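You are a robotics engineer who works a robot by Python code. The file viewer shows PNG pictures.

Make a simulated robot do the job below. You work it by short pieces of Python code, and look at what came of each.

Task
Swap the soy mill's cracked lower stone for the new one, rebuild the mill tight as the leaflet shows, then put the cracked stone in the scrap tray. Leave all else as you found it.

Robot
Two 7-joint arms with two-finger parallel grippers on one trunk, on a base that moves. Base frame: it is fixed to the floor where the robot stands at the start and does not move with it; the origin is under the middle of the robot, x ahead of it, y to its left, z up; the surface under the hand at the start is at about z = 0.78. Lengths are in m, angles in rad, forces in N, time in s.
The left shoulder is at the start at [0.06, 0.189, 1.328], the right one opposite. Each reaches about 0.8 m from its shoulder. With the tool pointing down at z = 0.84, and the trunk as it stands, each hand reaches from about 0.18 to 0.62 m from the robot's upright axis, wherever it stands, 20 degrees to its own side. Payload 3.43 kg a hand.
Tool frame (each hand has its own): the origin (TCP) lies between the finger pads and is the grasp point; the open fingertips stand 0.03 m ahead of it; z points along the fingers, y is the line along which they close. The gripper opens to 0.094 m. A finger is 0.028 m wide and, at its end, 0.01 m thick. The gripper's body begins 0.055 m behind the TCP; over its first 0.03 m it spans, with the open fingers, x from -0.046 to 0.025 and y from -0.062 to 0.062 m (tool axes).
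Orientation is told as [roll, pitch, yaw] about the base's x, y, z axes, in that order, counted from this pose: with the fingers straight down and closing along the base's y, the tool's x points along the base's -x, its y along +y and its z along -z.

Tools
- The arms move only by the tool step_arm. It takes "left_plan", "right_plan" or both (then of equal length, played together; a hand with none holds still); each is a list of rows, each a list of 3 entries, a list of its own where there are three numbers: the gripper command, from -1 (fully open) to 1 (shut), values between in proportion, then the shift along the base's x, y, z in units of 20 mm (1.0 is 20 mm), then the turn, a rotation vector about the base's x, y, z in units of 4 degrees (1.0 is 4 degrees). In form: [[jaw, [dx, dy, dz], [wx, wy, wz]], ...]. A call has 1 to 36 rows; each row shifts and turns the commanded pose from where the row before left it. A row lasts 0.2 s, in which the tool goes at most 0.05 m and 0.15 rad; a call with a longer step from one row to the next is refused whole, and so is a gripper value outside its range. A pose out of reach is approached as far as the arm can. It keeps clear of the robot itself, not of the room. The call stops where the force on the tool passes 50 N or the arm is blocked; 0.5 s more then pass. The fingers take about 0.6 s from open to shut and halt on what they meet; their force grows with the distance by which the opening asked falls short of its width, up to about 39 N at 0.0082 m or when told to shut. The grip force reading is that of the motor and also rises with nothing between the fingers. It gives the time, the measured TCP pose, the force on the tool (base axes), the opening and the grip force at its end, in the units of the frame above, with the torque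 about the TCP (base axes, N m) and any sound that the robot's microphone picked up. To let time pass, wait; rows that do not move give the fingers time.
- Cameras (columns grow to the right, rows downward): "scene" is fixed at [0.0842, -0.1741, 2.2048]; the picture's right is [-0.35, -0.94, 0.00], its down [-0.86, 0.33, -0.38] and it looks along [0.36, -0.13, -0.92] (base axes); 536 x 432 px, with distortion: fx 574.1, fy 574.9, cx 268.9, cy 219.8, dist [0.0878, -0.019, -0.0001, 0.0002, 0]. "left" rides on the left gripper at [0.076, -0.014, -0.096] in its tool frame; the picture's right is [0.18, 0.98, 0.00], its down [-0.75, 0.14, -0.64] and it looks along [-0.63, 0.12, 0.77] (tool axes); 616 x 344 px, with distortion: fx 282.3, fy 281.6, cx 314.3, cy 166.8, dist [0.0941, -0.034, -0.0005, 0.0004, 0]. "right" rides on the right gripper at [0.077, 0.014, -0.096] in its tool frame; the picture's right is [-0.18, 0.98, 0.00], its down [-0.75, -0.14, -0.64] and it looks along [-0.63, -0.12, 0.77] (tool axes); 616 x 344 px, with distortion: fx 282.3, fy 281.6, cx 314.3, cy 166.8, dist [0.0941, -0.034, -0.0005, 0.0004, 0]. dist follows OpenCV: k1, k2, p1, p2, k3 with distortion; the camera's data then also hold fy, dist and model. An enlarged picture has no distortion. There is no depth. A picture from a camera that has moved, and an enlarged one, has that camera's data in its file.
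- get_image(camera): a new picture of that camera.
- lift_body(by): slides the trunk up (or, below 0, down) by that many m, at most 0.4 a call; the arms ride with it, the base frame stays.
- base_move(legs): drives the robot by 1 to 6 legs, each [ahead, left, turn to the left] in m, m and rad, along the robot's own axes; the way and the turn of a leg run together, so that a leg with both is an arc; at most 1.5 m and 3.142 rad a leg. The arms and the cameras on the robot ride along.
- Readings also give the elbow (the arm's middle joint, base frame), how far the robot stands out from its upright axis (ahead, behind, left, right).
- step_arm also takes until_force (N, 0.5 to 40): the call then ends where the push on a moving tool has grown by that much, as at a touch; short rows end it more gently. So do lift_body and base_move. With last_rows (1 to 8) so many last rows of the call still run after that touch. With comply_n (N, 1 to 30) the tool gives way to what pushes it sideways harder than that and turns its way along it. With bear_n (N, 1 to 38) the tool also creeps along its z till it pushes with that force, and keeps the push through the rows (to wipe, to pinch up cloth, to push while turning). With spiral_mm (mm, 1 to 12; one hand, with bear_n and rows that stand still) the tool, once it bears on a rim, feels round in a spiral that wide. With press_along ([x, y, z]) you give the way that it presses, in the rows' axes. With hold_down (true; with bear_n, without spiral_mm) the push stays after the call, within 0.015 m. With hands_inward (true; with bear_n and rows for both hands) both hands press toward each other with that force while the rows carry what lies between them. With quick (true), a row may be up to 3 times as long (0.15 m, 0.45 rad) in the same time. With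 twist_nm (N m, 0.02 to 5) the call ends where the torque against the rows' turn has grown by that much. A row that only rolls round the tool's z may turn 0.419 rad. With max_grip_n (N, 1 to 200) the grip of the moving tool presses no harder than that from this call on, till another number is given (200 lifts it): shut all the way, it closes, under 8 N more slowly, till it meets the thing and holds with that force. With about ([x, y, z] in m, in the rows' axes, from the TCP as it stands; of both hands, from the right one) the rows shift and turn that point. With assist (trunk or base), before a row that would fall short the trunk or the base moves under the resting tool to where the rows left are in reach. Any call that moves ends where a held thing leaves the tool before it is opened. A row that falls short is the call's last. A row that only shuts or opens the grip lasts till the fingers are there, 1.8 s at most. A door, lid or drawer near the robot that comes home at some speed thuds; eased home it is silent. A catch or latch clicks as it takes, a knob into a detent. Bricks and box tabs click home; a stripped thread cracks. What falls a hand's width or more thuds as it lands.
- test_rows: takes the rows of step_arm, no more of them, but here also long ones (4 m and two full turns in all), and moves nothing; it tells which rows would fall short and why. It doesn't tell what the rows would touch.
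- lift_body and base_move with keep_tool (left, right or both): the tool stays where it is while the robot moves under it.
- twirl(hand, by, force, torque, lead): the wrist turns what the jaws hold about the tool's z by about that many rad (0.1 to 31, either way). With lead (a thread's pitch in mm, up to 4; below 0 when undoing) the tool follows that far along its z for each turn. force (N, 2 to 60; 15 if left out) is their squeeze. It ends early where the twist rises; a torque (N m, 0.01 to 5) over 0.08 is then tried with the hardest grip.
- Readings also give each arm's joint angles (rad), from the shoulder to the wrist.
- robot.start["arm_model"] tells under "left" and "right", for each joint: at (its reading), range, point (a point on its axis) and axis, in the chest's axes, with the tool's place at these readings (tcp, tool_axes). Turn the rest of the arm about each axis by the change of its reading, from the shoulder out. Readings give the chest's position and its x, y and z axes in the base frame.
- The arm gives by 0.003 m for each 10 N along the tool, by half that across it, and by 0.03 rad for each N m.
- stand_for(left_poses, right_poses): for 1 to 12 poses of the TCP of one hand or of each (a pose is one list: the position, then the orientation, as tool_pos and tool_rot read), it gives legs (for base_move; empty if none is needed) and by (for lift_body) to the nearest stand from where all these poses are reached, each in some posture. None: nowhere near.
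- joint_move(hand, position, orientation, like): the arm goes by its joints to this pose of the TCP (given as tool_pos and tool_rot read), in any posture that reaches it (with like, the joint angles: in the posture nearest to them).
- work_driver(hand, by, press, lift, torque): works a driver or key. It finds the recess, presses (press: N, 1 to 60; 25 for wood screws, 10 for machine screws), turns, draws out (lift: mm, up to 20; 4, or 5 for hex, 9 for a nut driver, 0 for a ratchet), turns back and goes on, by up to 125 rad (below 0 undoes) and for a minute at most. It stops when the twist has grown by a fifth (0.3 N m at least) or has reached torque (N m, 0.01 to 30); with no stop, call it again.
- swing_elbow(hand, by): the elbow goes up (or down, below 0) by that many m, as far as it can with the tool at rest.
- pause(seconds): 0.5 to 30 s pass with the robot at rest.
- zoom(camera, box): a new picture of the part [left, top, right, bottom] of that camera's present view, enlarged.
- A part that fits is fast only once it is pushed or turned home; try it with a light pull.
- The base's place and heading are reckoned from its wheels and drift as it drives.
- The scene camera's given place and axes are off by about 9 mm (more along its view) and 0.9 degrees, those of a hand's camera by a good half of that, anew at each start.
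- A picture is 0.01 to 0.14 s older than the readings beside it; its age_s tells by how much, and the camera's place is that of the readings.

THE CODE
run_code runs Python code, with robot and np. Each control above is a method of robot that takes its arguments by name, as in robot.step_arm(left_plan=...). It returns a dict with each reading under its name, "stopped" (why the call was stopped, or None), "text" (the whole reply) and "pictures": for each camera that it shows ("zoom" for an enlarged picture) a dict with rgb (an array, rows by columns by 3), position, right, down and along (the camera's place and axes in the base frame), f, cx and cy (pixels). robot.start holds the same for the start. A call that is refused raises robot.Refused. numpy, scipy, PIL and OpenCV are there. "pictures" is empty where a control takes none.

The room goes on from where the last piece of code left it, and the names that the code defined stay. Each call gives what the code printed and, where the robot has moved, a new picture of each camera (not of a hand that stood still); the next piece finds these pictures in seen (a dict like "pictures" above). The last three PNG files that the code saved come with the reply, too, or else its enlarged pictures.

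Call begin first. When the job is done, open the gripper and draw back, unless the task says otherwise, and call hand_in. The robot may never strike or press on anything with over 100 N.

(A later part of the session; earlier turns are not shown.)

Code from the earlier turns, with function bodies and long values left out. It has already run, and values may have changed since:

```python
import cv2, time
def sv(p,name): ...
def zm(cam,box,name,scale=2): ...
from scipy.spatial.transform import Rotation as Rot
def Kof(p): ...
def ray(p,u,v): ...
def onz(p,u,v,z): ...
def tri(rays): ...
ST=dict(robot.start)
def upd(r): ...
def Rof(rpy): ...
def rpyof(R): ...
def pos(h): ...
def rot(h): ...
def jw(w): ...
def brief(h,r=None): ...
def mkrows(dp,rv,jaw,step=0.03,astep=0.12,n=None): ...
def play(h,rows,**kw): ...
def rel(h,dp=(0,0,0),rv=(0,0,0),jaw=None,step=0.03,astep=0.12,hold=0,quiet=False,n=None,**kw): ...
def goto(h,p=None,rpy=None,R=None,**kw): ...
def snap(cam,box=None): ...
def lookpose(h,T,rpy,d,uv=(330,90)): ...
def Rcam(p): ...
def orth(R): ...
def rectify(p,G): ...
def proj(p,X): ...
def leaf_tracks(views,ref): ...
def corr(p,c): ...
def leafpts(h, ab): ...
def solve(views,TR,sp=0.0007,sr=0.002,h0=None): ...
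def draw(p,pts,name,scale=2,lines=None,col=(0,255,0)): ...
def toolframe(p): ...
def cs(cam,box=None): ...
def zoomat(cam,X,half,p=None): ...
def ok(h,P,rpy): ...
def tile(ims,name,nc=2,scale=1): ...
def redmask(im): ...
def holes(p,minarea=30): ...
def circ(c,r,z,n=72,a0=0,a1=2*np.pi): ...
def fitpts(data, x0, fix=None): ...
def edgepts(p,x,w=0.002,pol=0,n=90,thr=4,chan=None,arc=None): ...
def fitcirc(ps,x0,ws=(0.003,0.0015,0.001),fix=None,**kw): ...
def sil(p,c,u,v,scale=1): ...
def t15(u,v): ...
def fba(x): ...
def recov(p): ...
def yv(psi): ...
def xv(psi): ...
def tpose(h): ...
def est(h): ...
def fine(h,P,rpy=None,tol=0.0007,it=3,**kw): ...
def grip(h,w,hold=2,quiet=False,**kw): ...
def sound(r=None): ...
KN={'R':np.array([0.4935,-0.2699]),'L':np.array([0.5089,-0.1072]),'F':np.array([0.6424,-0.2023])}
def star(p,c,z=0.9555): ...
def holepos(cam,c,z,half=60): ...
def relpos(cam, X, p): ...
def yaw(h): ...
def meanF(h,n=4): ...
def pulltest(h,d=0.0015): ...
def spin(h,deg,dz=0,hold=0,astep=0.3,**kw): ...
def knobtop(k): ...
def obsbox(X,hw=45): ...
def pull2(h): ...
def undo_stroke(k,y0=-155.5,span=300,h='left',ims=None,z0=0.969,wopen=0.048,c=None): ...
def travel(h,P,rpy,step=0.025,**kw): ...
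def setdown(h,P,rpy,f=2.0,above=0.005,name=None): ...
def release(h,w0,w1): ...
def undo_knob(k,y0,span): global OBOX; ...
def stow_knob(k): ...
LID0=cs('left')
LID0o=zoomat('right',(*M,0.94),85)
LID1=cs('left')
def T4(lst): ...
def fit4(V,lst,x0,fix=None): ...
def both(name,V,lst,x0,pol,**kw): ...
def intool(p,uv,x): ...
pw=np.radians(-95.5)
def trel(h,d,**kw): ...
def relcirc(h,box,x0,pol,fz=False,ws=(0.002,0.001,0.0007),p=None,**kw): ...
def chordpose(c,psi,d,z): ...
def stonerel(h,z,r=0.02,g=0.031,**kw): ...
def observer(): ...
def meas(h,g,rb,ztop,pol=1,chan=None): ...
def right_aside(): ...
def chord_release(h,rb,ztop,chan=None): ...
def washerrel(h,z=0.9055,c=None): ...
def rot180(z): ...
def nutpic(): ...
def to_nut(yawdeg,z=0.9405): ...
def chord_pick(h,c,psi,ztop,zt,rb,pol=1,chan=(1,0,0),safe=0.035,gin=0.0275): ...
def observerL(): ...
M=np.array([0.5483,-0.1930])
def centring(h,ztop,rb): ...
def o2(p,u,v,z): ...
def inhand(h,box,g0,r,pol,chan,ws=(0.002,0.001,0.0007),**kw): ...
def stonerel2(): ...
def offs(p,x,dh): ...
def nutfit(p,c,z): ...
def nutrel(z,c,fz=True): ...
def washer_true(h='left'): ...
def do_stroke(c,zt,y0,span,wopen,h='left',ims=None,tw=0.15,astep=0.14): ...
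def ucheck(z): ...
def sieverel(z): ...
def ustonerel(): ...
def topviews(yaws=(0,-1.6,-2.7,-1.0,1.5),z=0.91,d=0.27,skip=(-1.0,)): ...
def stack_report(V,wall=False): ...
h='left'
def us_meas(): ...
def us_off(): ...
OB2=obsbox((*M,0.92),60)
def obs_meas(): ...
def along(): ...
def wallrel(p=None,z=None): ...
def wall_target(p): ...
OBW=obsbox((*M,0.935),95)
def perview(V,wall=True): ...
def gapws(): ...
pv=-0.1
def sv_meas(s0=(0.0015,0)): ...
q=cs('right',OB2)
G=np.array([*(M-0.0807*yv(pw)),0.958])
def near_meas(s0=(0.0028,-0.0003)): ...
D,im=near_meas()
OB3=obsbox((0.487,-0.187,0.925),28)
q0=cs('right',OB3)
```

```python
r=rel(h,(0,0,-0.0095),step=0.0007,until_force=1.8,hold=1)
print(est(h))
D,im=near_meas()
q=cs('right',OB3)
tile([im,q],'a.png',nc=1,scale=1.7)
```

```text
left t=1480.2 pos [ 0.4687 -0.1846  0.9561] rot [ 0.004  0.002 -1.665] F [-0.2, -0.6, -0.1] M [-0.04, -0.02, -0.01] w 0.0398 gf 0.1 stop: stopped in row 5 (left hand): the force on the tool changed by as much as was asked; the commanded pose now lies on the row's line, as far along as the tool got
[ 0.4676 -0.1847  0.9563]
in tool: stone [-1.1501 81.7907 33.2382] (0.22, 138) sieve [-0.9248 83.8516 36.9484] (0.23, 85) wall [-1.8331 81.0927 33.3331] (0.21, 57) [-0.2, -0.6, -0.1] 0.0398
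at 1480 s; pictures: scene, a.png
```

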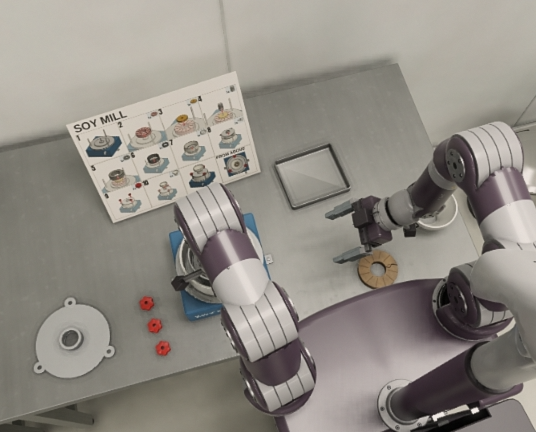

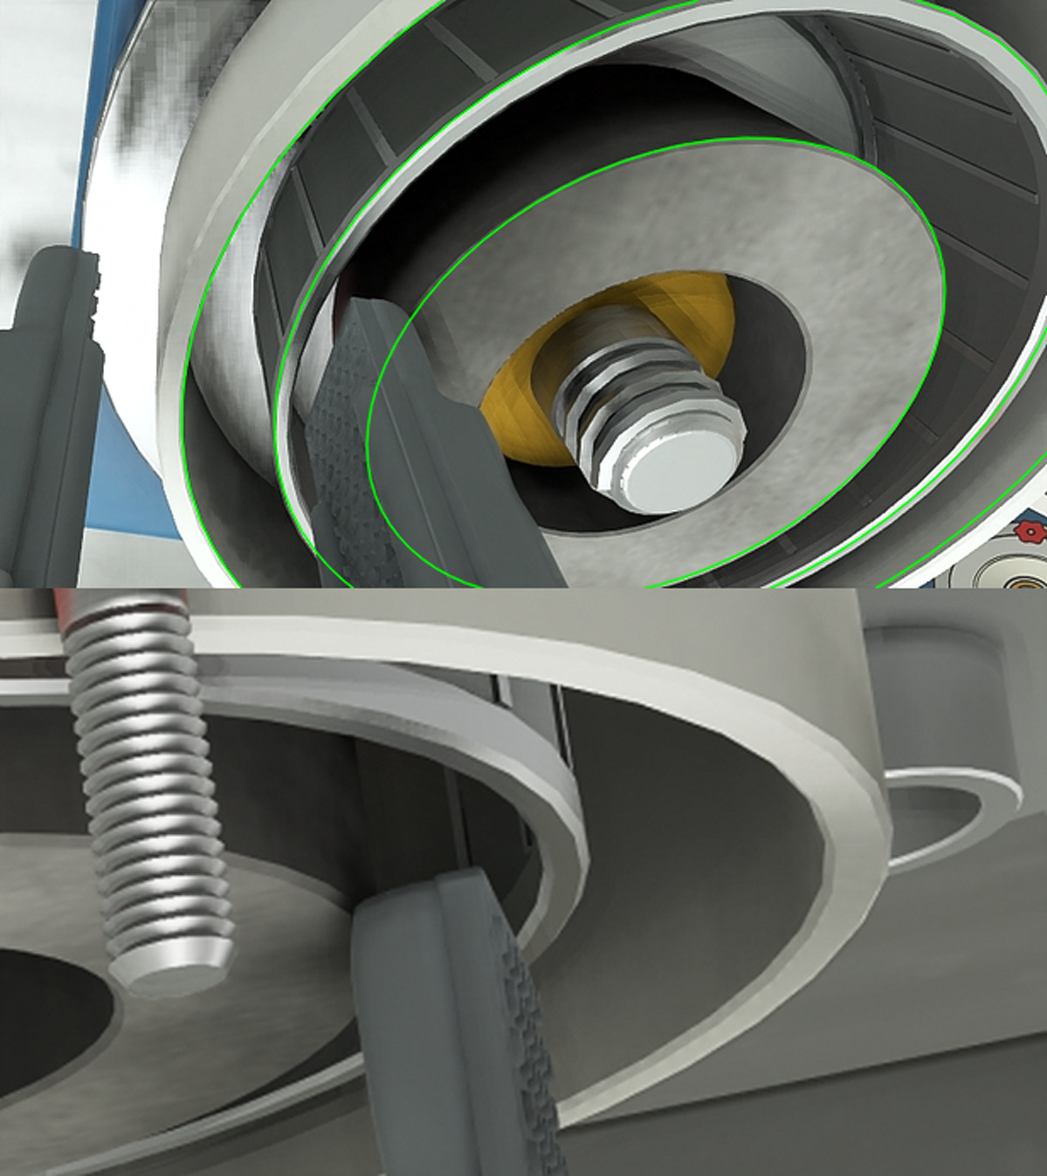

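```python
for i in range(3):
    r=rel(h,(0,0,0.9485-est(h)[2]),step=0.0007,until_force=2.8,hold=1,quiet=True)
    e=est(h);print('probe',i,e,bool(r['stopped']))
    D,im=near_meas()
    if e[2]<0.9535: break
    rel(h,(0,0,0.0015),quiet=True);trel(h,(0,-0.0009,0),hold=2,quiet=True)
q=cs('right',OB3)
tile([im,q],'a.png',nc=1,scale=1.7)
```

```text
left t=1481.3 pos [ 0.4685 -0.1848  0.9561] rot [ 0.004  0.002 -1.665] F [-0.3, 0.6, 0.0] M [0.02, -0.04, 0.01] w 0.0398 gf 0.0 stop: stopped in row 2 (left hand): the force on the tool changed by as much as was asked; the commanded pose now lies on the row's line, as far along as the tool got
probe 0 [ 0.4674 -0.1851  0.9563] True
in tool: stone [-0.5658 81.8357 33.2392] (0.23, 144) sieve [-0.2582 83.976  36.9499] (0.2, 82) wall [-1.1881 81.2304 33.3348] (0.21, 56) [-0.3, 0.6, 0.0] 0.0398
left t=1484.5 pos [ 0.4686 -0.1854  0.9541] rot [ 0.004  0.002 -1.665] F [-0.8, 0.3, 0.1] M [-0.01, 0.01, -0.01] w 0.0398 gf 0.1 stop: stopped in row 7 (left hand): the force on the tool changed by as much as was asked; the commanded pose now lies on the row's line, as far along as the tool got
probe 1 [ 0.4679 -0.1848  0.9541] True
in tool: stone [-0.5073 82.0912 30.8643] (0.22, 132) sieve [-0.3257 84.1433 34.5756] (0.13, 106) wall [-1.2239 81.4915 30.959 ] (0.22, 55) [-0.8, 0.3, 0.1] 0.0398
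left t=1488.1 pos [ 0.4674 -0.1845  0.9506] rot [ 0.004  0.002 -1.665] F [1.0, 0.4, 0.6] M [0.02, -0.03, -0.02] w 0.0398 gf 0.0 stop: stopped in row 9 (left hand): the force on the tool changed by as much as was asked; the commanded pose now lies on the row's line, as far along as the tool got
probe 2 [ 0.4666 -0.1842  0.9513] True
in tool: stone [-1.3943 82.7329 28.6646] (0.2, 145) sieve [-1.1965 85.2501 32.3771] (0.2, 86) wall [-1.901  82.6617 28.763 ] (0.21, 54) [1.0, 0.4, 0.6] 0.0398
at 1488 s; pictures: scene, left, a.png
```

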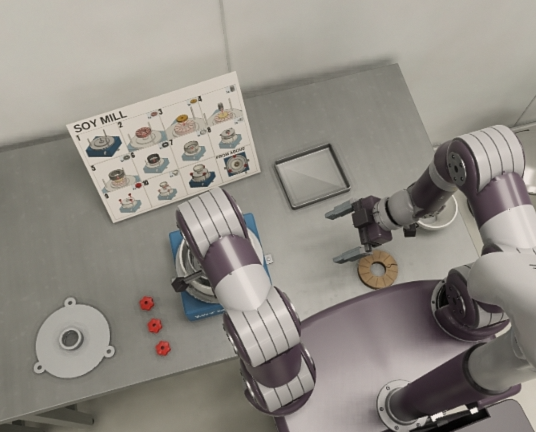

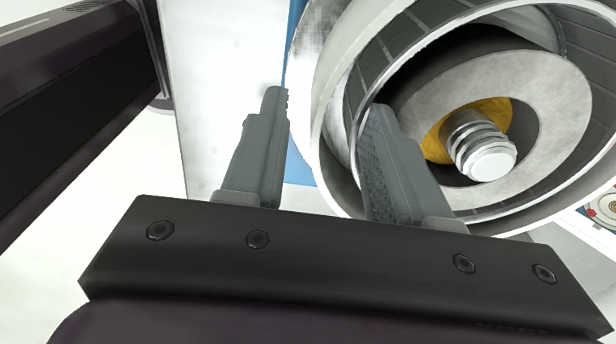

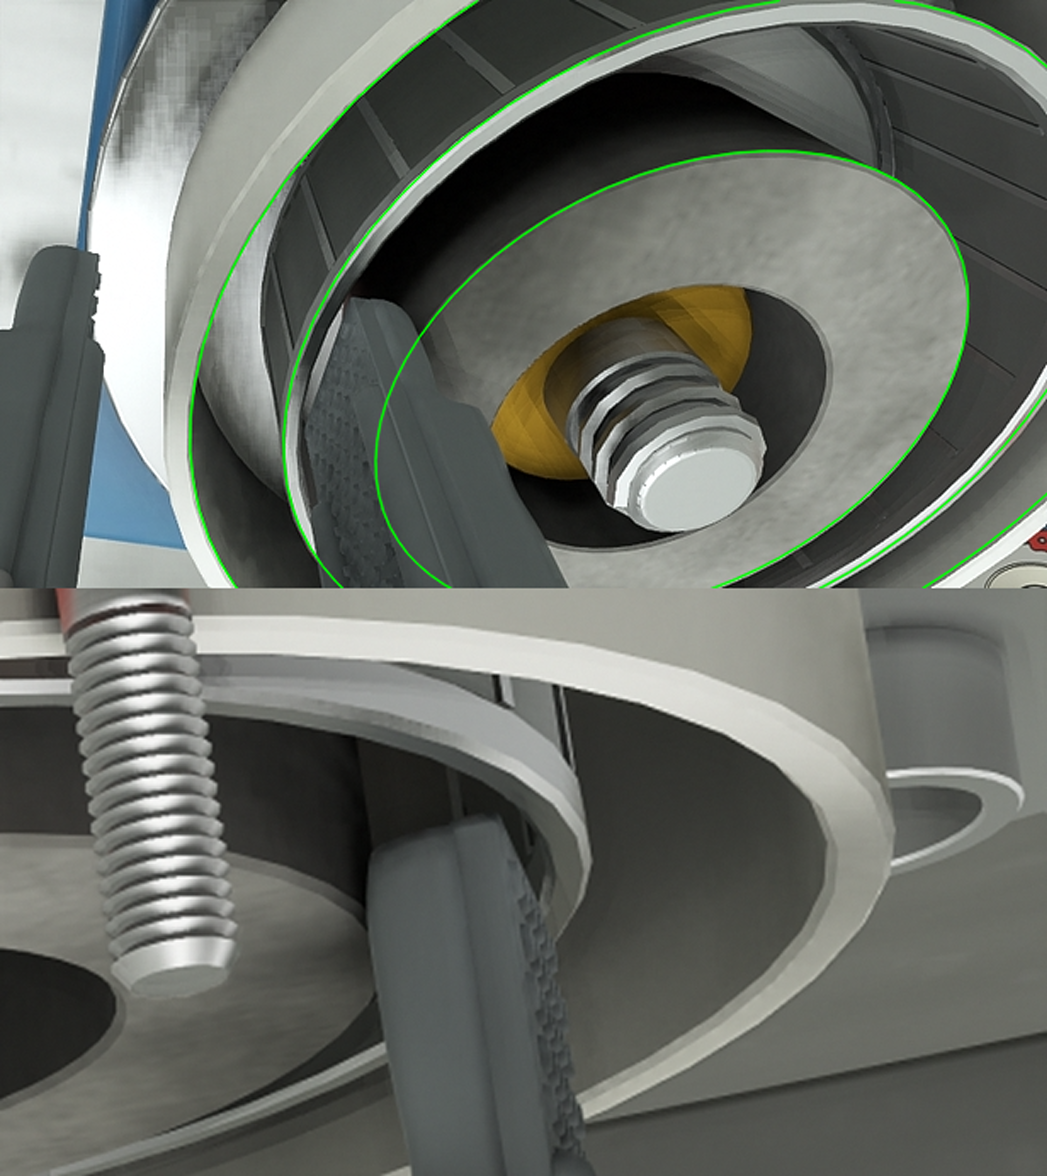

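```python
qs=[q]
rel(h,(0,0,-0.0006),hold=3,quiet=True);print(ST['left_force'])
for i in range(2):
    trel(h,(0,-0.0008,0),hold=3,quiet=True)
    D,im=near_meas();print('  sieve-stone',D[1][1]-D[0][1],'sieve-wall',D[1][1]-D[2][1]);qs.append(cs('right',OB3))
tile(qs+[im],'a.png',nc=2)
```

```text
[-0.2, 1.1, 1.8]
in tool: stone [-1.1161 82.9649 28.6238] (0.22, 142) sieve [-0.8846 85.4427 32.3406] (0.16, 81) wall [-1.5849 82.8715 28.722 ] (0.2, 54) [1.3, 1.8, 1.8] 0.0398
  sieve-stone 2.4777295025339896 sieve-wall 2.5712034141282345
in tool: stone [-0.9579 84.6274 29.5217] (0.2, 113) sieve [-0.8252 86.4296 33.2378] (0.19, 92) wall [-1.7591 83.7397 29.6124] (0.19, 53) [1.3, 1.8, 1.9] 0.04
  sieve-stone 1.8022941100815615 sieve-wall 2.6899778386586775
at 1491 s; pictures: scene, a.png
```

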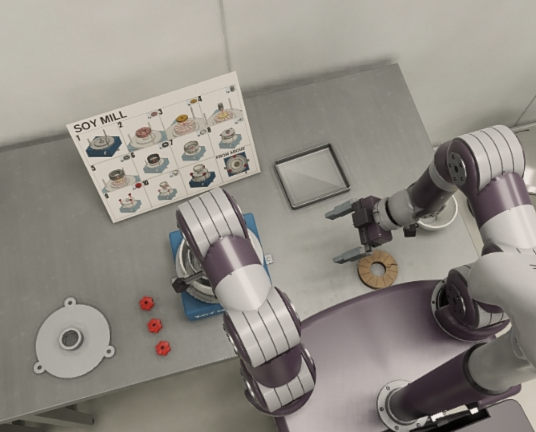

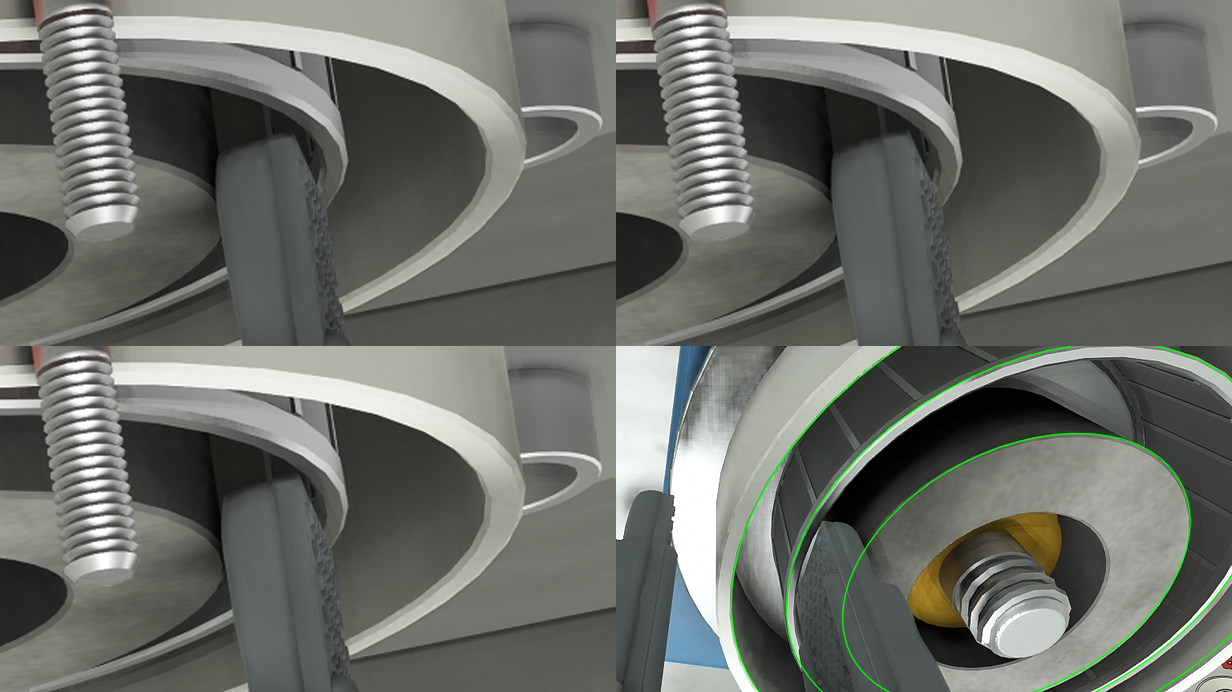

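```python
rel(h,(0,0,0.0012),hold=3,quiet=True);print(ST['left_force'],est(h))
D,im=near_meas()
trel(h,(0,(D[1][1]-84.8)/1000,0),step=0.0007,hold=3,quiet=True)
for i in range(5):
    D,im=near_meas();print('  sieve-stone',D[1][1]-D[0][1],'sieve-wall',D[1][1]-D[2][1])
    if D[1][1]<83.9: break
    trel(h,(0,0.0006,0),hold=3,quiet=True)
q=cs('right',OB3)
r=rel(h,(0,0,0.9480-est(h)[2]),step=0.0006,until_force=3,hold=1,quiet=True)
print(est(h));D,im=near_meas();q2=cs('right',OB3)
tile([q,q2,im],'a.png',nc=2)
```

```text
[0.0, 0.3, 0.2] [ 0.4646 -0.1844  0.9523]
in tool: stone [-1.1318 85.4054 29.5764] (0.19, 117) sieve [-1.0451 87.126  33.2847] (0.15, 94) wall [-1.9921 84.5168 29.6701] (0.19, 54) [0.0, 0.3, 0.2] 0.0401
in tool: stone [-1.3221 81.7942 28.3713] (0.17, 156) sieve [-1.0355 84.7797 32.0851] (0.23, 104) wall [-1.4124 82.4415 28.4738] (0.18, 65) [0.1, -0.4, -0.4] 0.0401
  sieve-stone 2.9854732302855354 sieve-wall 2.3381875467267577
in tool: stone [-1.3304 81.8008 28.3713] (0.17, 157) sieve [-1.078  84.8    32.0851] (0.25, 106) wall [-1.4243 82.4495 28.4738] (0.19, 65) [-0.9, -0.2, 0.1] 0.0401
  sieve-stone 2.9991847208015514 sieve-wall 2.350445172329202
in tool: stone [-1.0861 81.0726 28.1291] (0.18, 150) sieve [-0.8809 83.9323 31.8416] (0.35, 107) wall [-1.4148 81.4365 28.2299] (0.15, 65) [0.0, -0.3, -0.1] 0.0398
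  sieve-stone 2.859686894307103 sieve-wall 2.4957294563759405
in tool: stone [-0.8424 81.0957 28.5026] (0.22, 157) sieve [-0.74   83.3809 32.2105] (0.44, 110) wall [-1.3054 80.8493 28.601 ] (0.1, 66) [-1.5, 0.0, -1.1] 0.0397
  sieve-stone 2.2851598391437307 sieve-wall 2.531569665677452
[ 0.4696 -0.1845  0.947 ]
in tool: stone [-0.8899 79.8799 23.4507] (0.08, 144) sieve [-0.2135 82.0519 27.1606] (0.32, 92) wall [-0.6381 80.0787 23.5522] (0.25, 54) [-1.1, -0.1, 0.4] 0.0397
at 1498 s; pictures: scene, left, a.png
```

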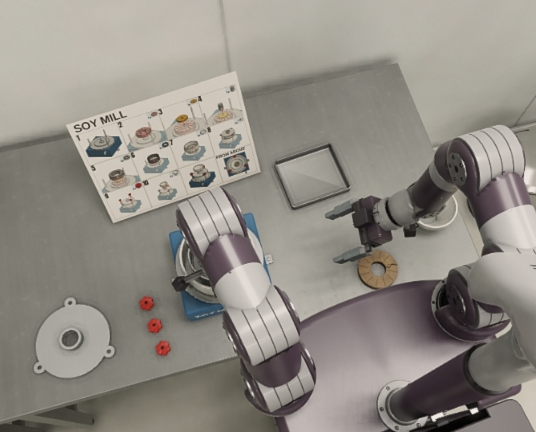

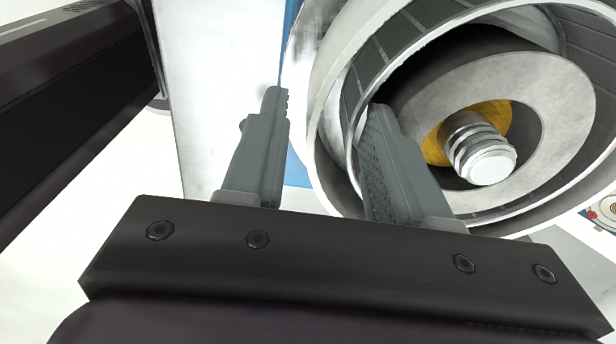

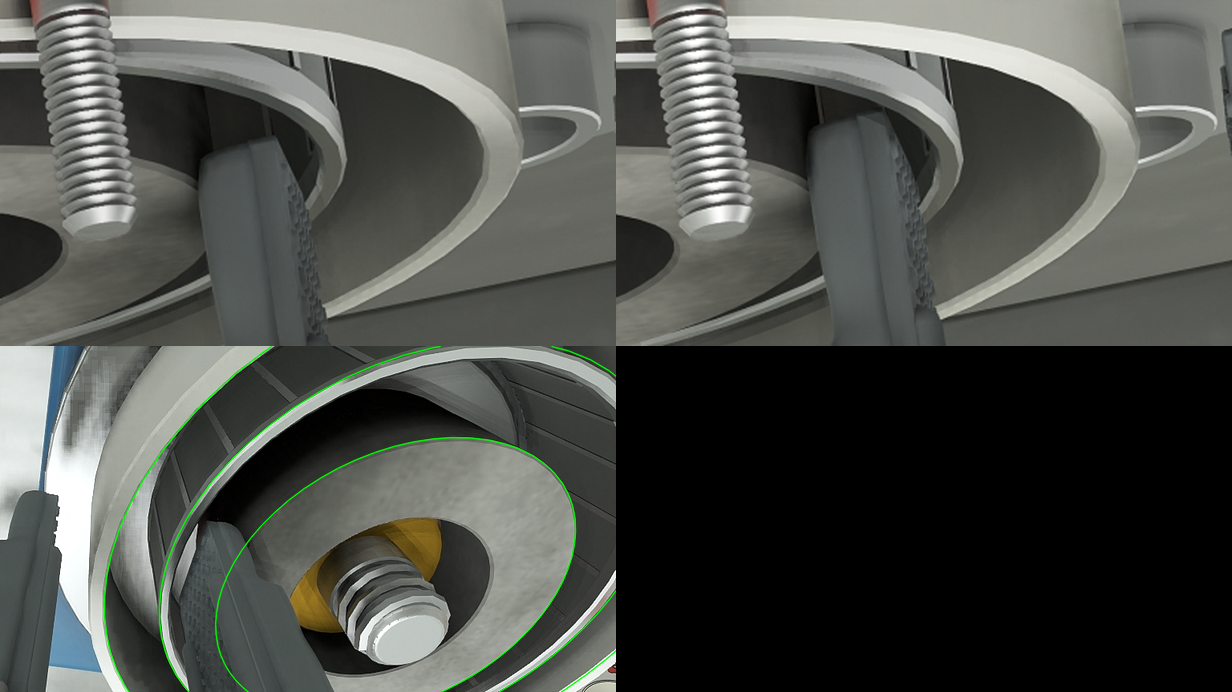

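```python
def track(a,b,box,m=32):
    x0,y0,x1,y1=box;A=cv2.cvtColor(a['rgb'],cv2.COLOR_RGB2GRAY);B=cv2.cvtColor(b['rgb'],cv2.COLOR_RGB2GRAY)
    ya=max(0,y0-8);xa=max(0,x0-m)
    R_=cv2.matchTemplate(B[ya:y1+8,xa:x1+m],A[y0:y1,x0:x1],cv2.TM_CCOEFF_NORMED);j,i=np.unravel_index(R_.argmax(),R_.shape)
    return i+xa-x0,j+ya-y0,round(float(R_.max()),2)
qr=q2;qs=[qr]
trel(h,(0,-0.002,0),step=0.0007,hold=2,quiet=True)
for i in range(9):
    q=cs('right',OB3);s=track(qr,q,(322,95,358,175));w=track(qr,q,(470,90,530,200));mv=(s[0]-w[0])/7.6
    print(i,s,w,'moved %.2f'%mv,ST['left_force'])
    if mv>2.2 or abs(ST['left_force'][0])>5: break
    trel(h,(0,-0.0005,0),hold=3,quiet=True)
qs.append(q)
trel(h,(0,0.0012,0),hold=3,quiet=True);qs.append(cs('right',OB3))
r=rel(h,(0,0,0.012),step=0.002,hold=1,quiet=True);q=cs('right',OB3);qs.append(q)
print(track(qr,q,(322,95,358,175)),track(qr,q,(470,90,530,200)))
tile(qs,'a.png',nc=2)
```

```text
0 (np.int64(1), np.int64(0), 0.99) (np.int64(1), np.int64(0), 0.99) moved 0.00 [0.2, -0.3, 0.0]
1 (np.int64(3), np.int64(1), 0.99) (np.int64(2), np.int64(0), 0.99) moved 0.13 [-0.6, 0.6, 0.2]
2 (np.int64(3), np.int64(1), 0.99) (np.int64(1), np.int64(0), 0.99) moved 0.26 [0.8, -0.9, 0.4]
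3 (np.int64(3), np.int64(0), 0.99) (np.int64(1), np.int64(0), 0.99) moved 0.26 [1.0, 0.3, 1.0]
4 (np.int64(10), np.int64(-2), 0.99) (np.int64(1), np.int64(0), 0.99) moved 1.18 [0.3, 0.3, 0.7]
5 (np.int64(12), np.int64(-1), 0.98) (np.int64(1), np.int64(0), 0.99) moved 1.45 [0.1, 0.2, -0.5]
6 (np.int64(20), np.int64(-5), 0.98) (np.int64(1), np.int64(0), 0.99) moved 2.50 [-0.1, 0.1, 0.0]
(np.int64(20), np.int64(-4), 0.99) (np.int64(1), np.int64(0), 0.97)
at 1507 s; pictures: scene, left, a.png
```

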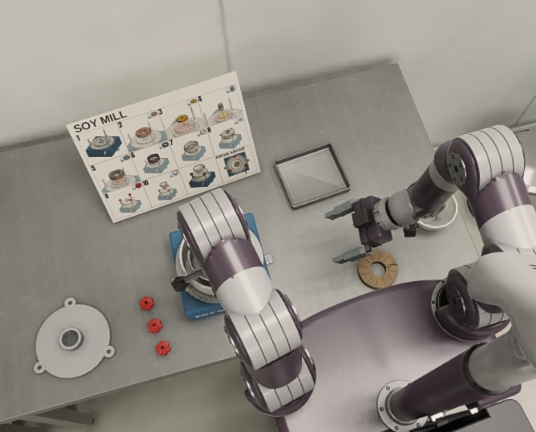

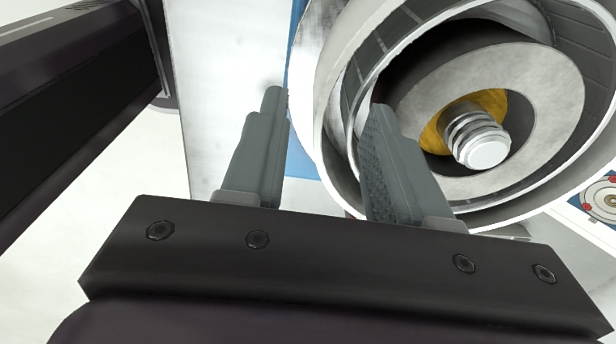

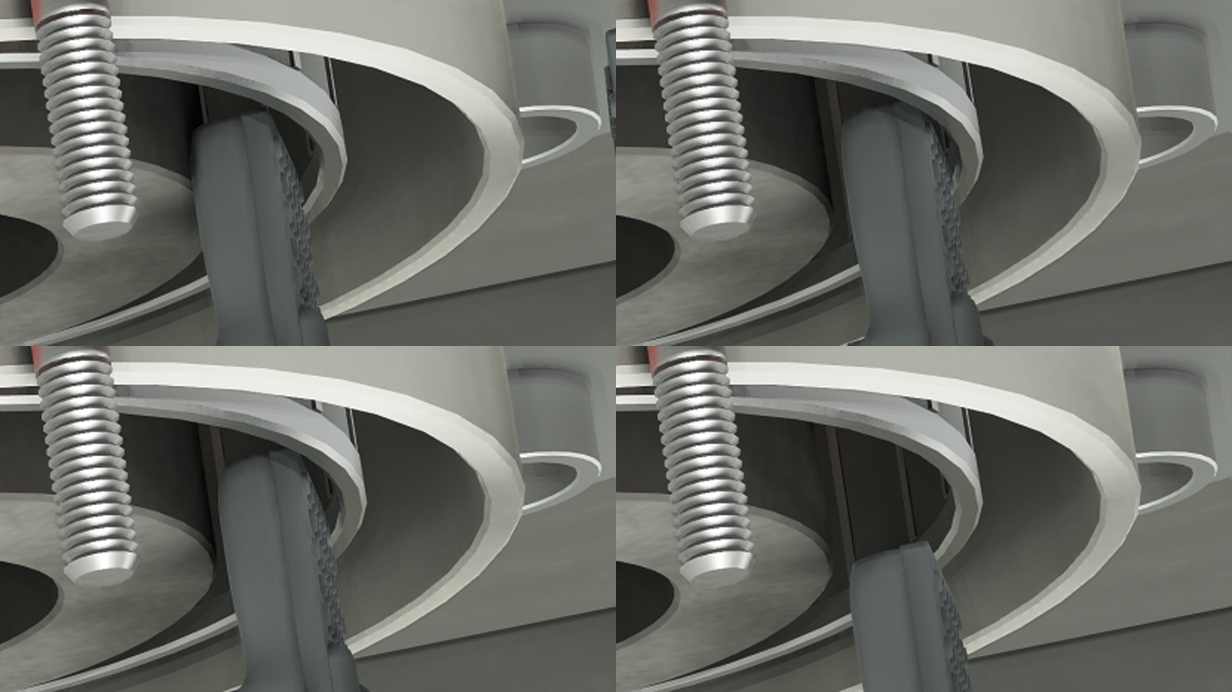

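```python
rel(h,(0,0,0.09),quiet=True)
V=topviews(yaws=(-2.6,-1.2,0.3,1.5,0),skip=(0,))
m=perview(V)
o=stack_report(V,wall=True)
tile(V,'a.png',nc=2)
tile([LID0,LID0o,LID1,cs('right',OBW)],'b.png',nc=2)
```

```text
nut,sieve,wall minus stone [-0.24  0.14 -0.57  0.01 -0.46 -0.08] (0.16, 77) (0.09, 70)
nut,sieve,wall minus stone [ 0.03 -0.27 -0.38  0.35 -0.5   0.26] (0.2, 78) (0.25, 70)
nut,sieve,wall minus stone [-0.39 -0.23 -0.36  0.37 -0.39  0.06] (0.16, 79) (0.08, 70)
nut,sieve,wall minus stone [-0.71  0.22 -0.27  0.28 -0.49  0.05] (0.17, 79) (0.08, 70)
mean [-0.33 -0.03 -0.4   0.25 -0.46  0.07] 
 vs nut: stone [0.3282 0.034 ] sieve [-0.0673  0.2866] wall [-0.1325  0.1069]
nut (array([ 0.548 , -0.1929,  0.009 ,  0.9415]), 0.33, 320)
ustone out (array([ 0.5483, -0.1929,  0.0498,  0.9242]), 0.33, 305)
ustone in (array([ 0.5483, -0.193 ,  0.0292,  0.9232]), 0.26, 301)
sieve (array([ 0.5478, -0.1926,  0.0689,  0.921 ]), 0.37, 280)
wall (array([ 0.5479, -0.1929,  0.0838,  0.9244]), 0.4, 265)
at 1522 s; pictures: scene, left, a.png, b.png
```

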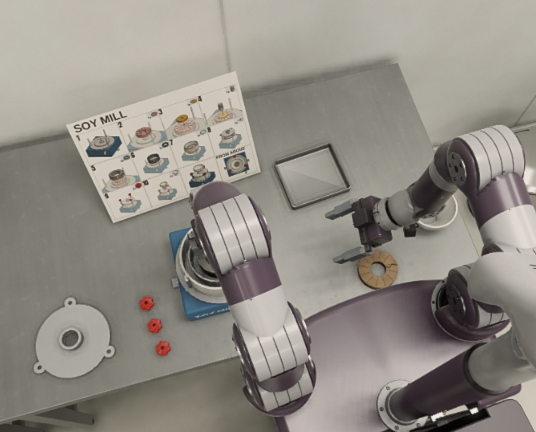

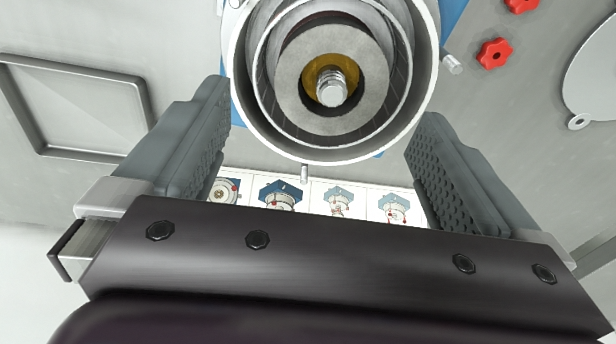

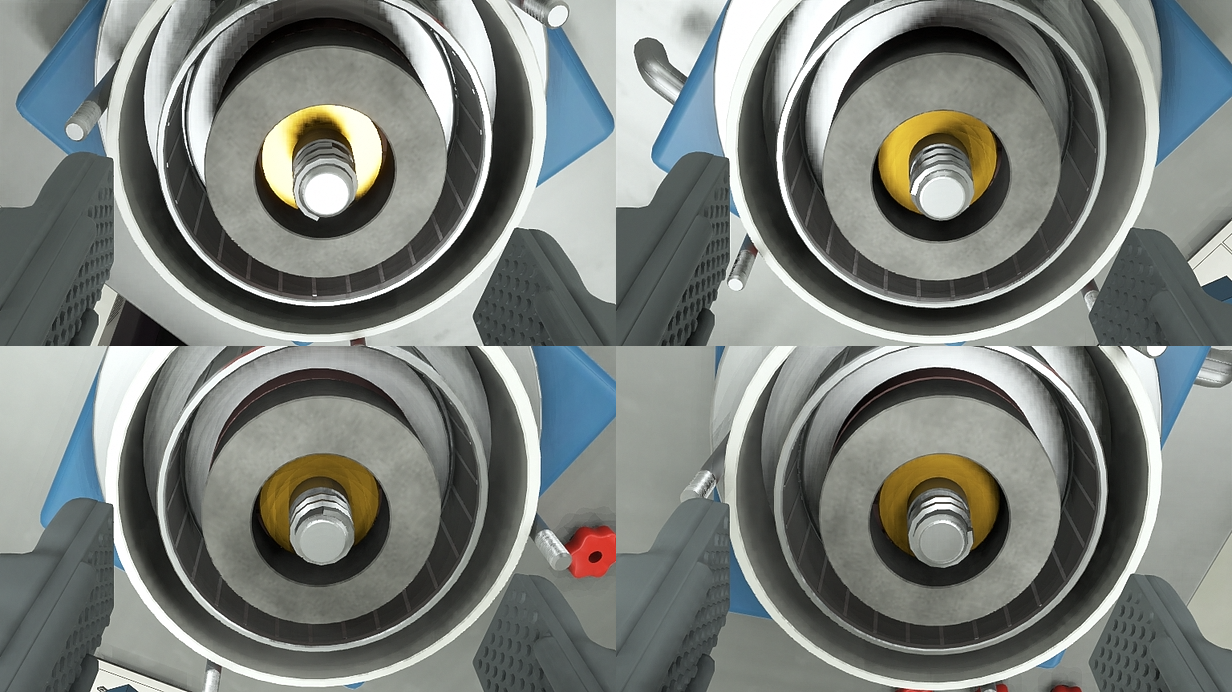

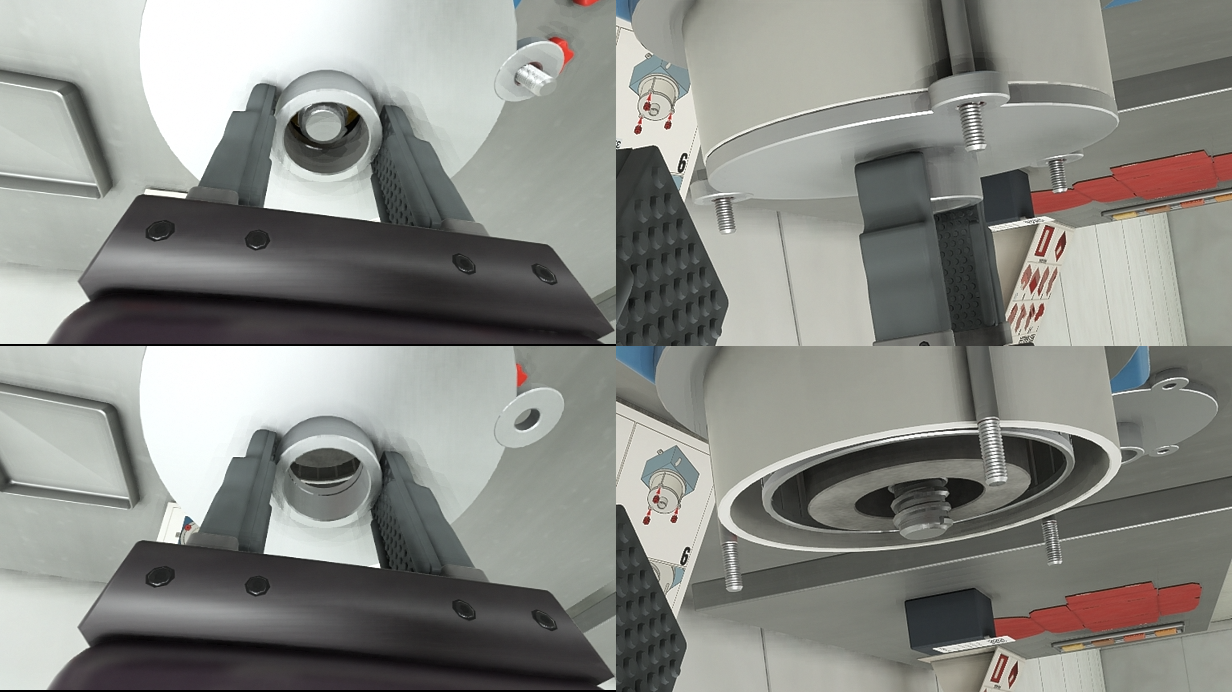

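```python
LC=np.array([0.508,0.201])
for z in (0.82,0.86,0.90,0.95,1.0): print(z,ok(h,(*LC,z),(0,0,0)))
print(ST['chest'] if 'chest' in ST else [k for k in ST if 'left' not in k and 'right' not in k])
LV=[]
P=lookpose('left',(*LC,0.79),(0,0,0),0.29,(325,85));print(P,ok(h,P,(0,0,0)))
travel(h,(0.50,0.0,1.04),(0,0,0),jaw=-1)
P=np.array([0.50,0.19,0.96])
travel(h,P,(0,0,0),hold=1)
p=cs('left');LV.append(p)
ang=np.radians([-5.5,114.5,234.5])
draw(p,[(*(LC+0.0945*np.array([np.cos(a),np.sin(a)])),0.792) for a in ang],'a.png',2,[circ(LC,0.089,0.788),circ(LC,0.025,0.811)])
```

```text
0.82 True
0.86 True
0.9 True
0.95 True
1.0 True
['stopped', 'text', 'time', 'robot x, y, heading', 'stands out', 'chest position', 'chest axes', 'pictures', 'arm_model']
[0.4716 0.1842 0.9608] True
at 1526 s; pictures: scene, left, a.png
```

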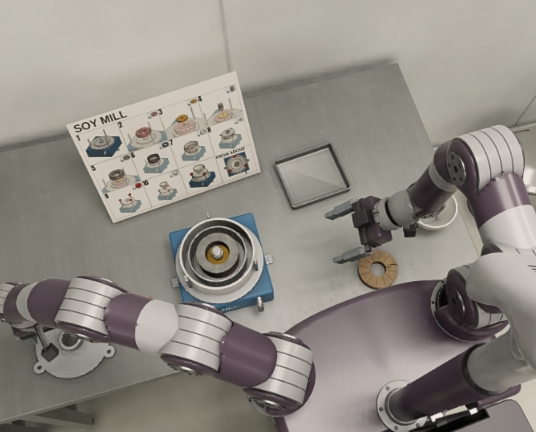

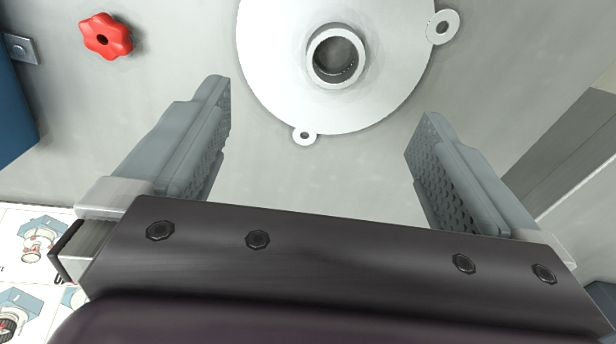

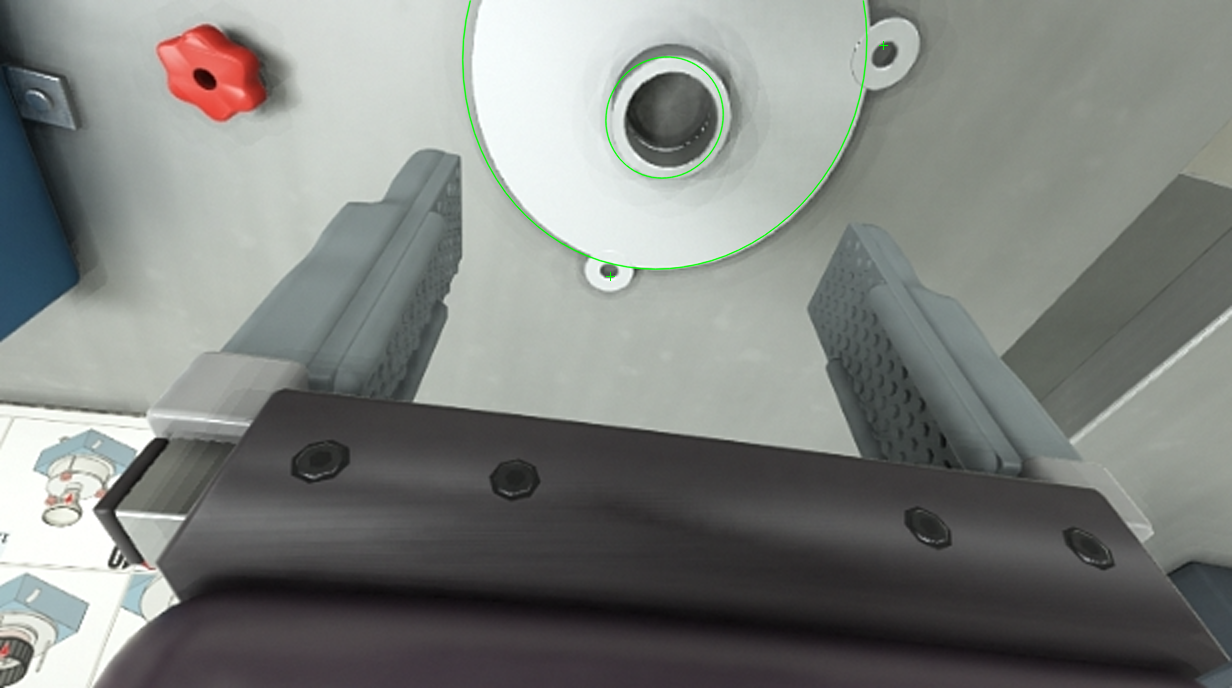

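```python
LV=[cs('left',[190,0,490,168])]
travel(h,(0.445,0.185,0.97),(0,0,0),hold=1);LV.append(cs('left',[175,0,505,185]))
travel(h,(0.49,0.16,0.97),(0,0,1.1),hold=1);LV.append(cs('left',[175,0,505,185]))
xc=fitcirc(LV,[0.507,0.204,0.020,0.811],pol=1,ws=(0.003,0.0015,0.0008));print('collar in',xc)
xd=fitcirc(LV,[*xc[0][:2],0.089,0.788],pol=-1,ws=(0.003,0.0015,0.0008));print('disc',xd)
LC=xc[0][:2];E=[]
for a in ang+np.radians(0.5):
    c0=LC+0.0945*np.array([np.cos(a),np.sin(a)])
    try:
        e=fitcirc(LV,[*c0,0.0055,0.789],pol=1,ws=(0.003,0.0015,0.0008));E.append(e[0])
        v=e[0][:2]-LC;print(e,'ang %.2f rad %.4f'%(np.degrees(np.arctan2(v[1],v[0])),np.hypot(*v)))
    except Exception as ex: print(ex)
tile([draw(v,[],None,1,[circ(x,x[2],x[3]) for x in E+[xc[0],xd[0]]]) for v in LV],'a.png',nc=2)
```

```text
collar in (array([0.5094, 0.2042, 0.0201, 0.8067]), 0.21, 247)
disc (array([0.5094, 0.2044, 0.0891, 0.7849]), 0.28, 190)
(array([0.6018, 0.1927, 0.0042, 0.7886]), 0.3, 100) ang -7.13 rad 0.0931
(array([0.4734, 0.2922, 0.005 , 0.7851]), 0.19, 251) ang 112.21 rad 0.0950
too many indices for array: array is 1-dimensional, but 2 were indexed
at 1531 s; pictures: scene, left, a.png
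```

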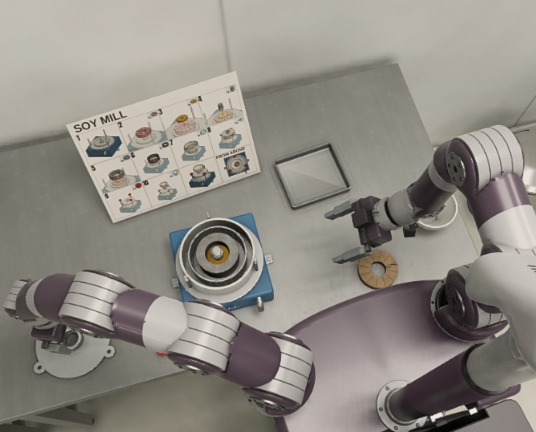

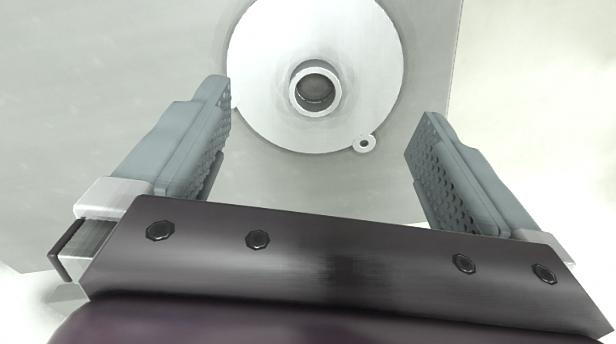

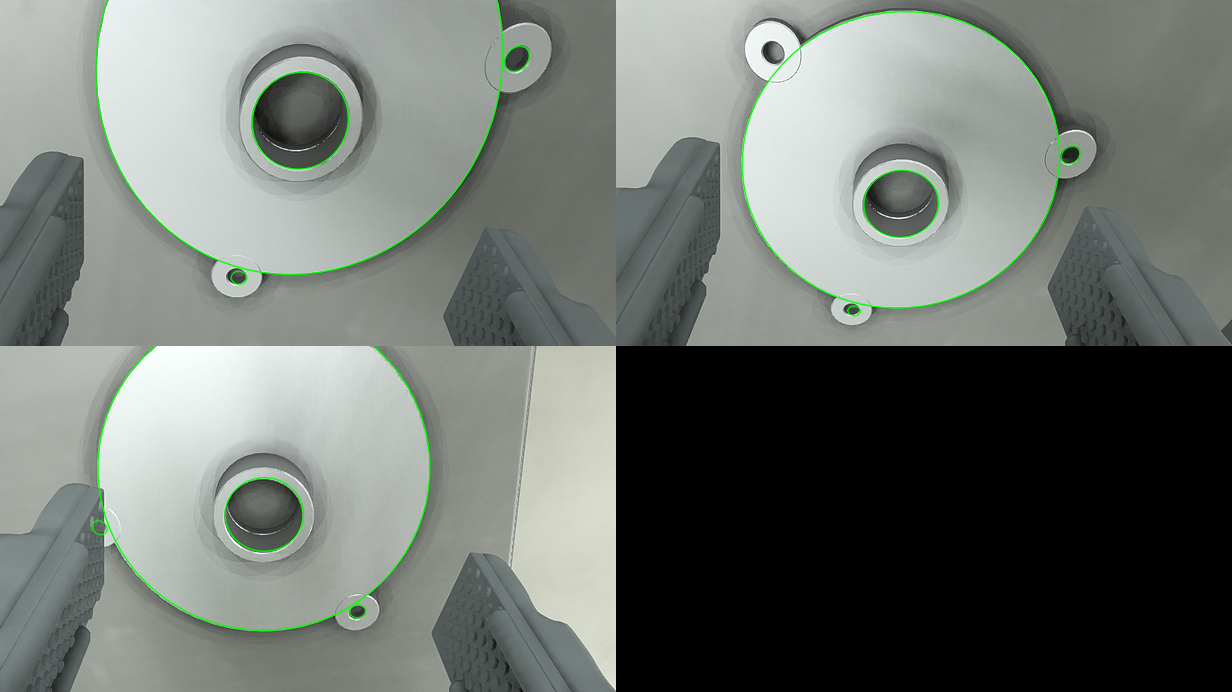

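```python
def lidpose(v,c0,zt,a0,verbose=True):
    d=fitcirc([v],[*c0,0.0891,zt],pol=-1,ws=(0.003,0.0015,0.0008),fix={2:0.0891,3:zt},n=240)
    c=d[0][:2];out=[];cir=[d[0]]
    for k in range(3):
        a=np.radians(a0+120*k);e0=c+0.0946*np.array([np.cos(a),np.sin(a)])
        try:
            e=fitcirc([v],[*e0,0.005,zt],pol=1,ws=(0.002,0.0012,0.0007),fix={2:0.005,3:zt})
            if e[2]<40: continue
            w=e[0][:2]-c;out.append((k,np.degrees(np.arctan2(w[1],w[0]))%360-120*k,np.hypot(*w),e[1],e[2],e[0][:2]));cir.append(e[0])
        except Exception as ex: pass
    if verbose:
        print('centre',c,d[1:])
        for o_ in out: print('   ear',o_[0],'a0 %.2f r %.4f'%((o_[1]+180)%360-180,o_[2]),o_[3:])
    return c,out,draw(v,[],None,1,[circ(x,x[2],x[3]) for x in cir])
ims=[lidpose(v,(0.5094,0.2043),0.785,-7.6)[2] for v in LV]
tile(ims,'a.png',nc=2)
for k in KN:
    w=KN[k]-M;print(k,np.degrees(np.arctan2(w[1],w[0])),np.hypot(*w))
tp,tR=toolframe(LID0['raw']);print(tp,Rot.from_matrix(tR).as_euler('xyz'))
for v in (LID0,LID1):
    tp,tR=toolframe(v['raw']);x=fitcirc([v],[*tp[:2],0.020,tp[2]-0.0135],pol=1,ws=(0.003,0.0015,0.0008),fix={2:0.020});print(x,tR.T@(np.array([*x[0][:2],x[0][3]])-tp))
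```

```text
centre [0.5091 0.2045] (0.15, 138)
   ear 0 a0 -7.89 r 0.0951 (0.13, 89, array([0.6032, 0.1915]))
   ear 1 a0 -7.87 r 0.0947 (0.11, 90, array([0.4734, 0.2922]))
centre [0.5093 0.204 ] (0.15, 214)
   ear 0 a0 -7.76 r 0.0951 (0.15, 88, array([0.6035, 0.1911]))
   ear 1 a0 -7.70 r 0.0950 (0.12, 90, array([0.4732, 0.2919]))
   ear 2 a0 -7.69 r 0.0950 (0.29, 82, array([0.4512, 0.1288]))
centre [0.5099 0.2049] (0.18, 174)
   ear 1 a0 -7.73 r 0.0950 (0.13, 90, array([0.4739, 0.2928]))
R -125.47419609745128 0.09442801491083033
L 114.66494021150112 0.09441398201537736
F -5.644271629222537 0.09455844753378723
[ 0.5485 -0.1919  0.9669] [ 3.1414 -0.0021 -3.1328]
(array([ 0.5492, -0.1921,  0.02  ,  0.9551]), 0.1, 84) [-0.0008 -0.0002  0.0119]
(array([ 0.5483, -0.1933,  0.02  ,  1.0285]), 0.3, 85) [-0.     -0.0005  0.0101]
at 1531 s; pictures: a.png
```

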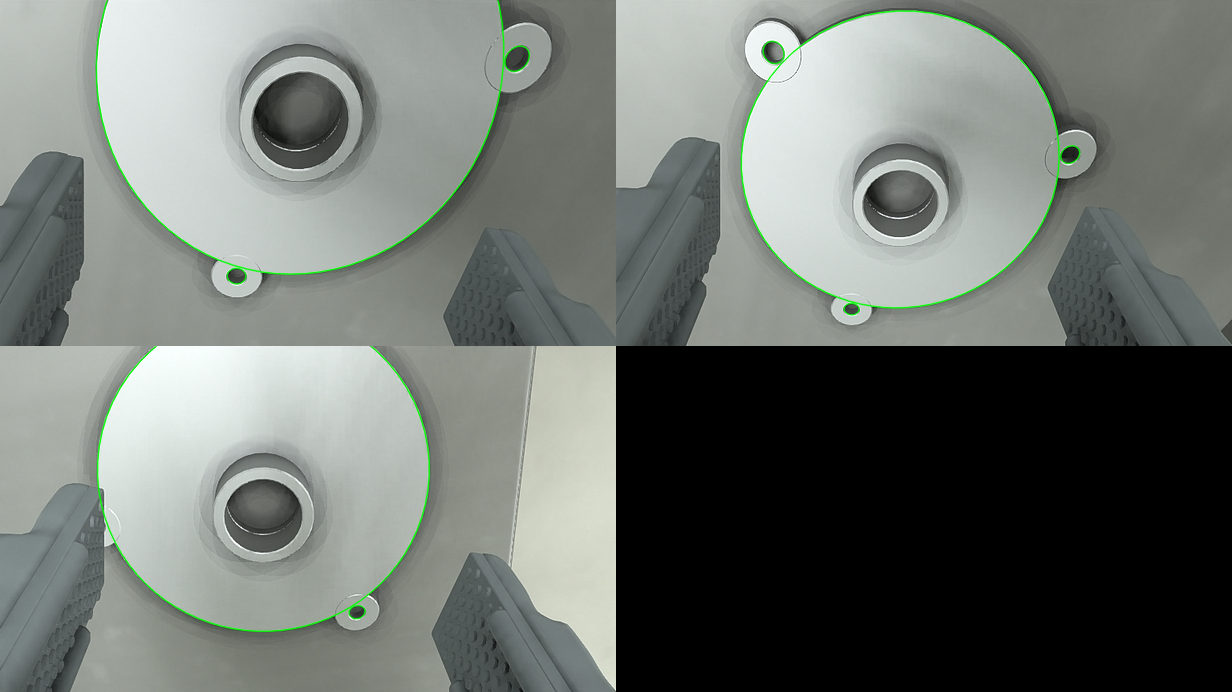

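```python
LC=np.array([0.5094,0.2044]);yl=np.radians(-2.3)
travel(h,(*LC,0.90),(0,0,yl),jaw=jw(0.075))
travel(h,(*LC,0.86),(0,0,yl))
fine(h,(*LC,0.85),(0,0,yl))
def collar(dz,box=[190,20,470,190]):
    p=cs('left',box);tp,tR=toolframe(p['raw'])
    x=fitcirc([p],[*tp[:2],0.020,tp[2]-dz],pol=1,ws=(0.003,0.0015,0.0008),fix={2:0.0201})
    d=tR.T@(np.array([*x[0][:2],x[0][3]])-tp);print('collar',x,'in tool',d*1000);return d,p,x[0]
d,p,x=collar(0.043)
trel(h,(d[0],d[1],0),hold=1,quiet=True)
r=rel(h,(0,0,-(d[2]-0.0115)),step=0.004,until_force=3,hold=1)
d,p,x=collar(0.0115)
draw(p,[],'a.png',2,[circ(x,x[2],x[3])])
```

```text
fine left err mm [-0.0658  0.2946 -0.6928] rot [-0.003, 0.0, -0.045] F [0.3, 0.2, -0.1] j [0.949, 1.33, 0.271, 0.799, 0.005, 0.744, -1.002]
collar (array([0.5079, 0.2035, 0.0201, 0.8061]), 0.09, 89) in tool [-0.0631 -1.142  42.5359]
left t=1537.8 pos [0.5096 0.2036 0.8191] rot [-0.003  0.    -0.045] F [-0.2, -0.8, -0.3] M [0.0, 0.0, -0.03] w 0.0745 gf 0.1 stop: None
collar (array([0.5086, 0.2044, 0.0201, 0.8074]), 0.04, 86) in tool [-0.3685 -0.1066 12.2517]
at 1538 s; pictures: scene, left, a.png
```

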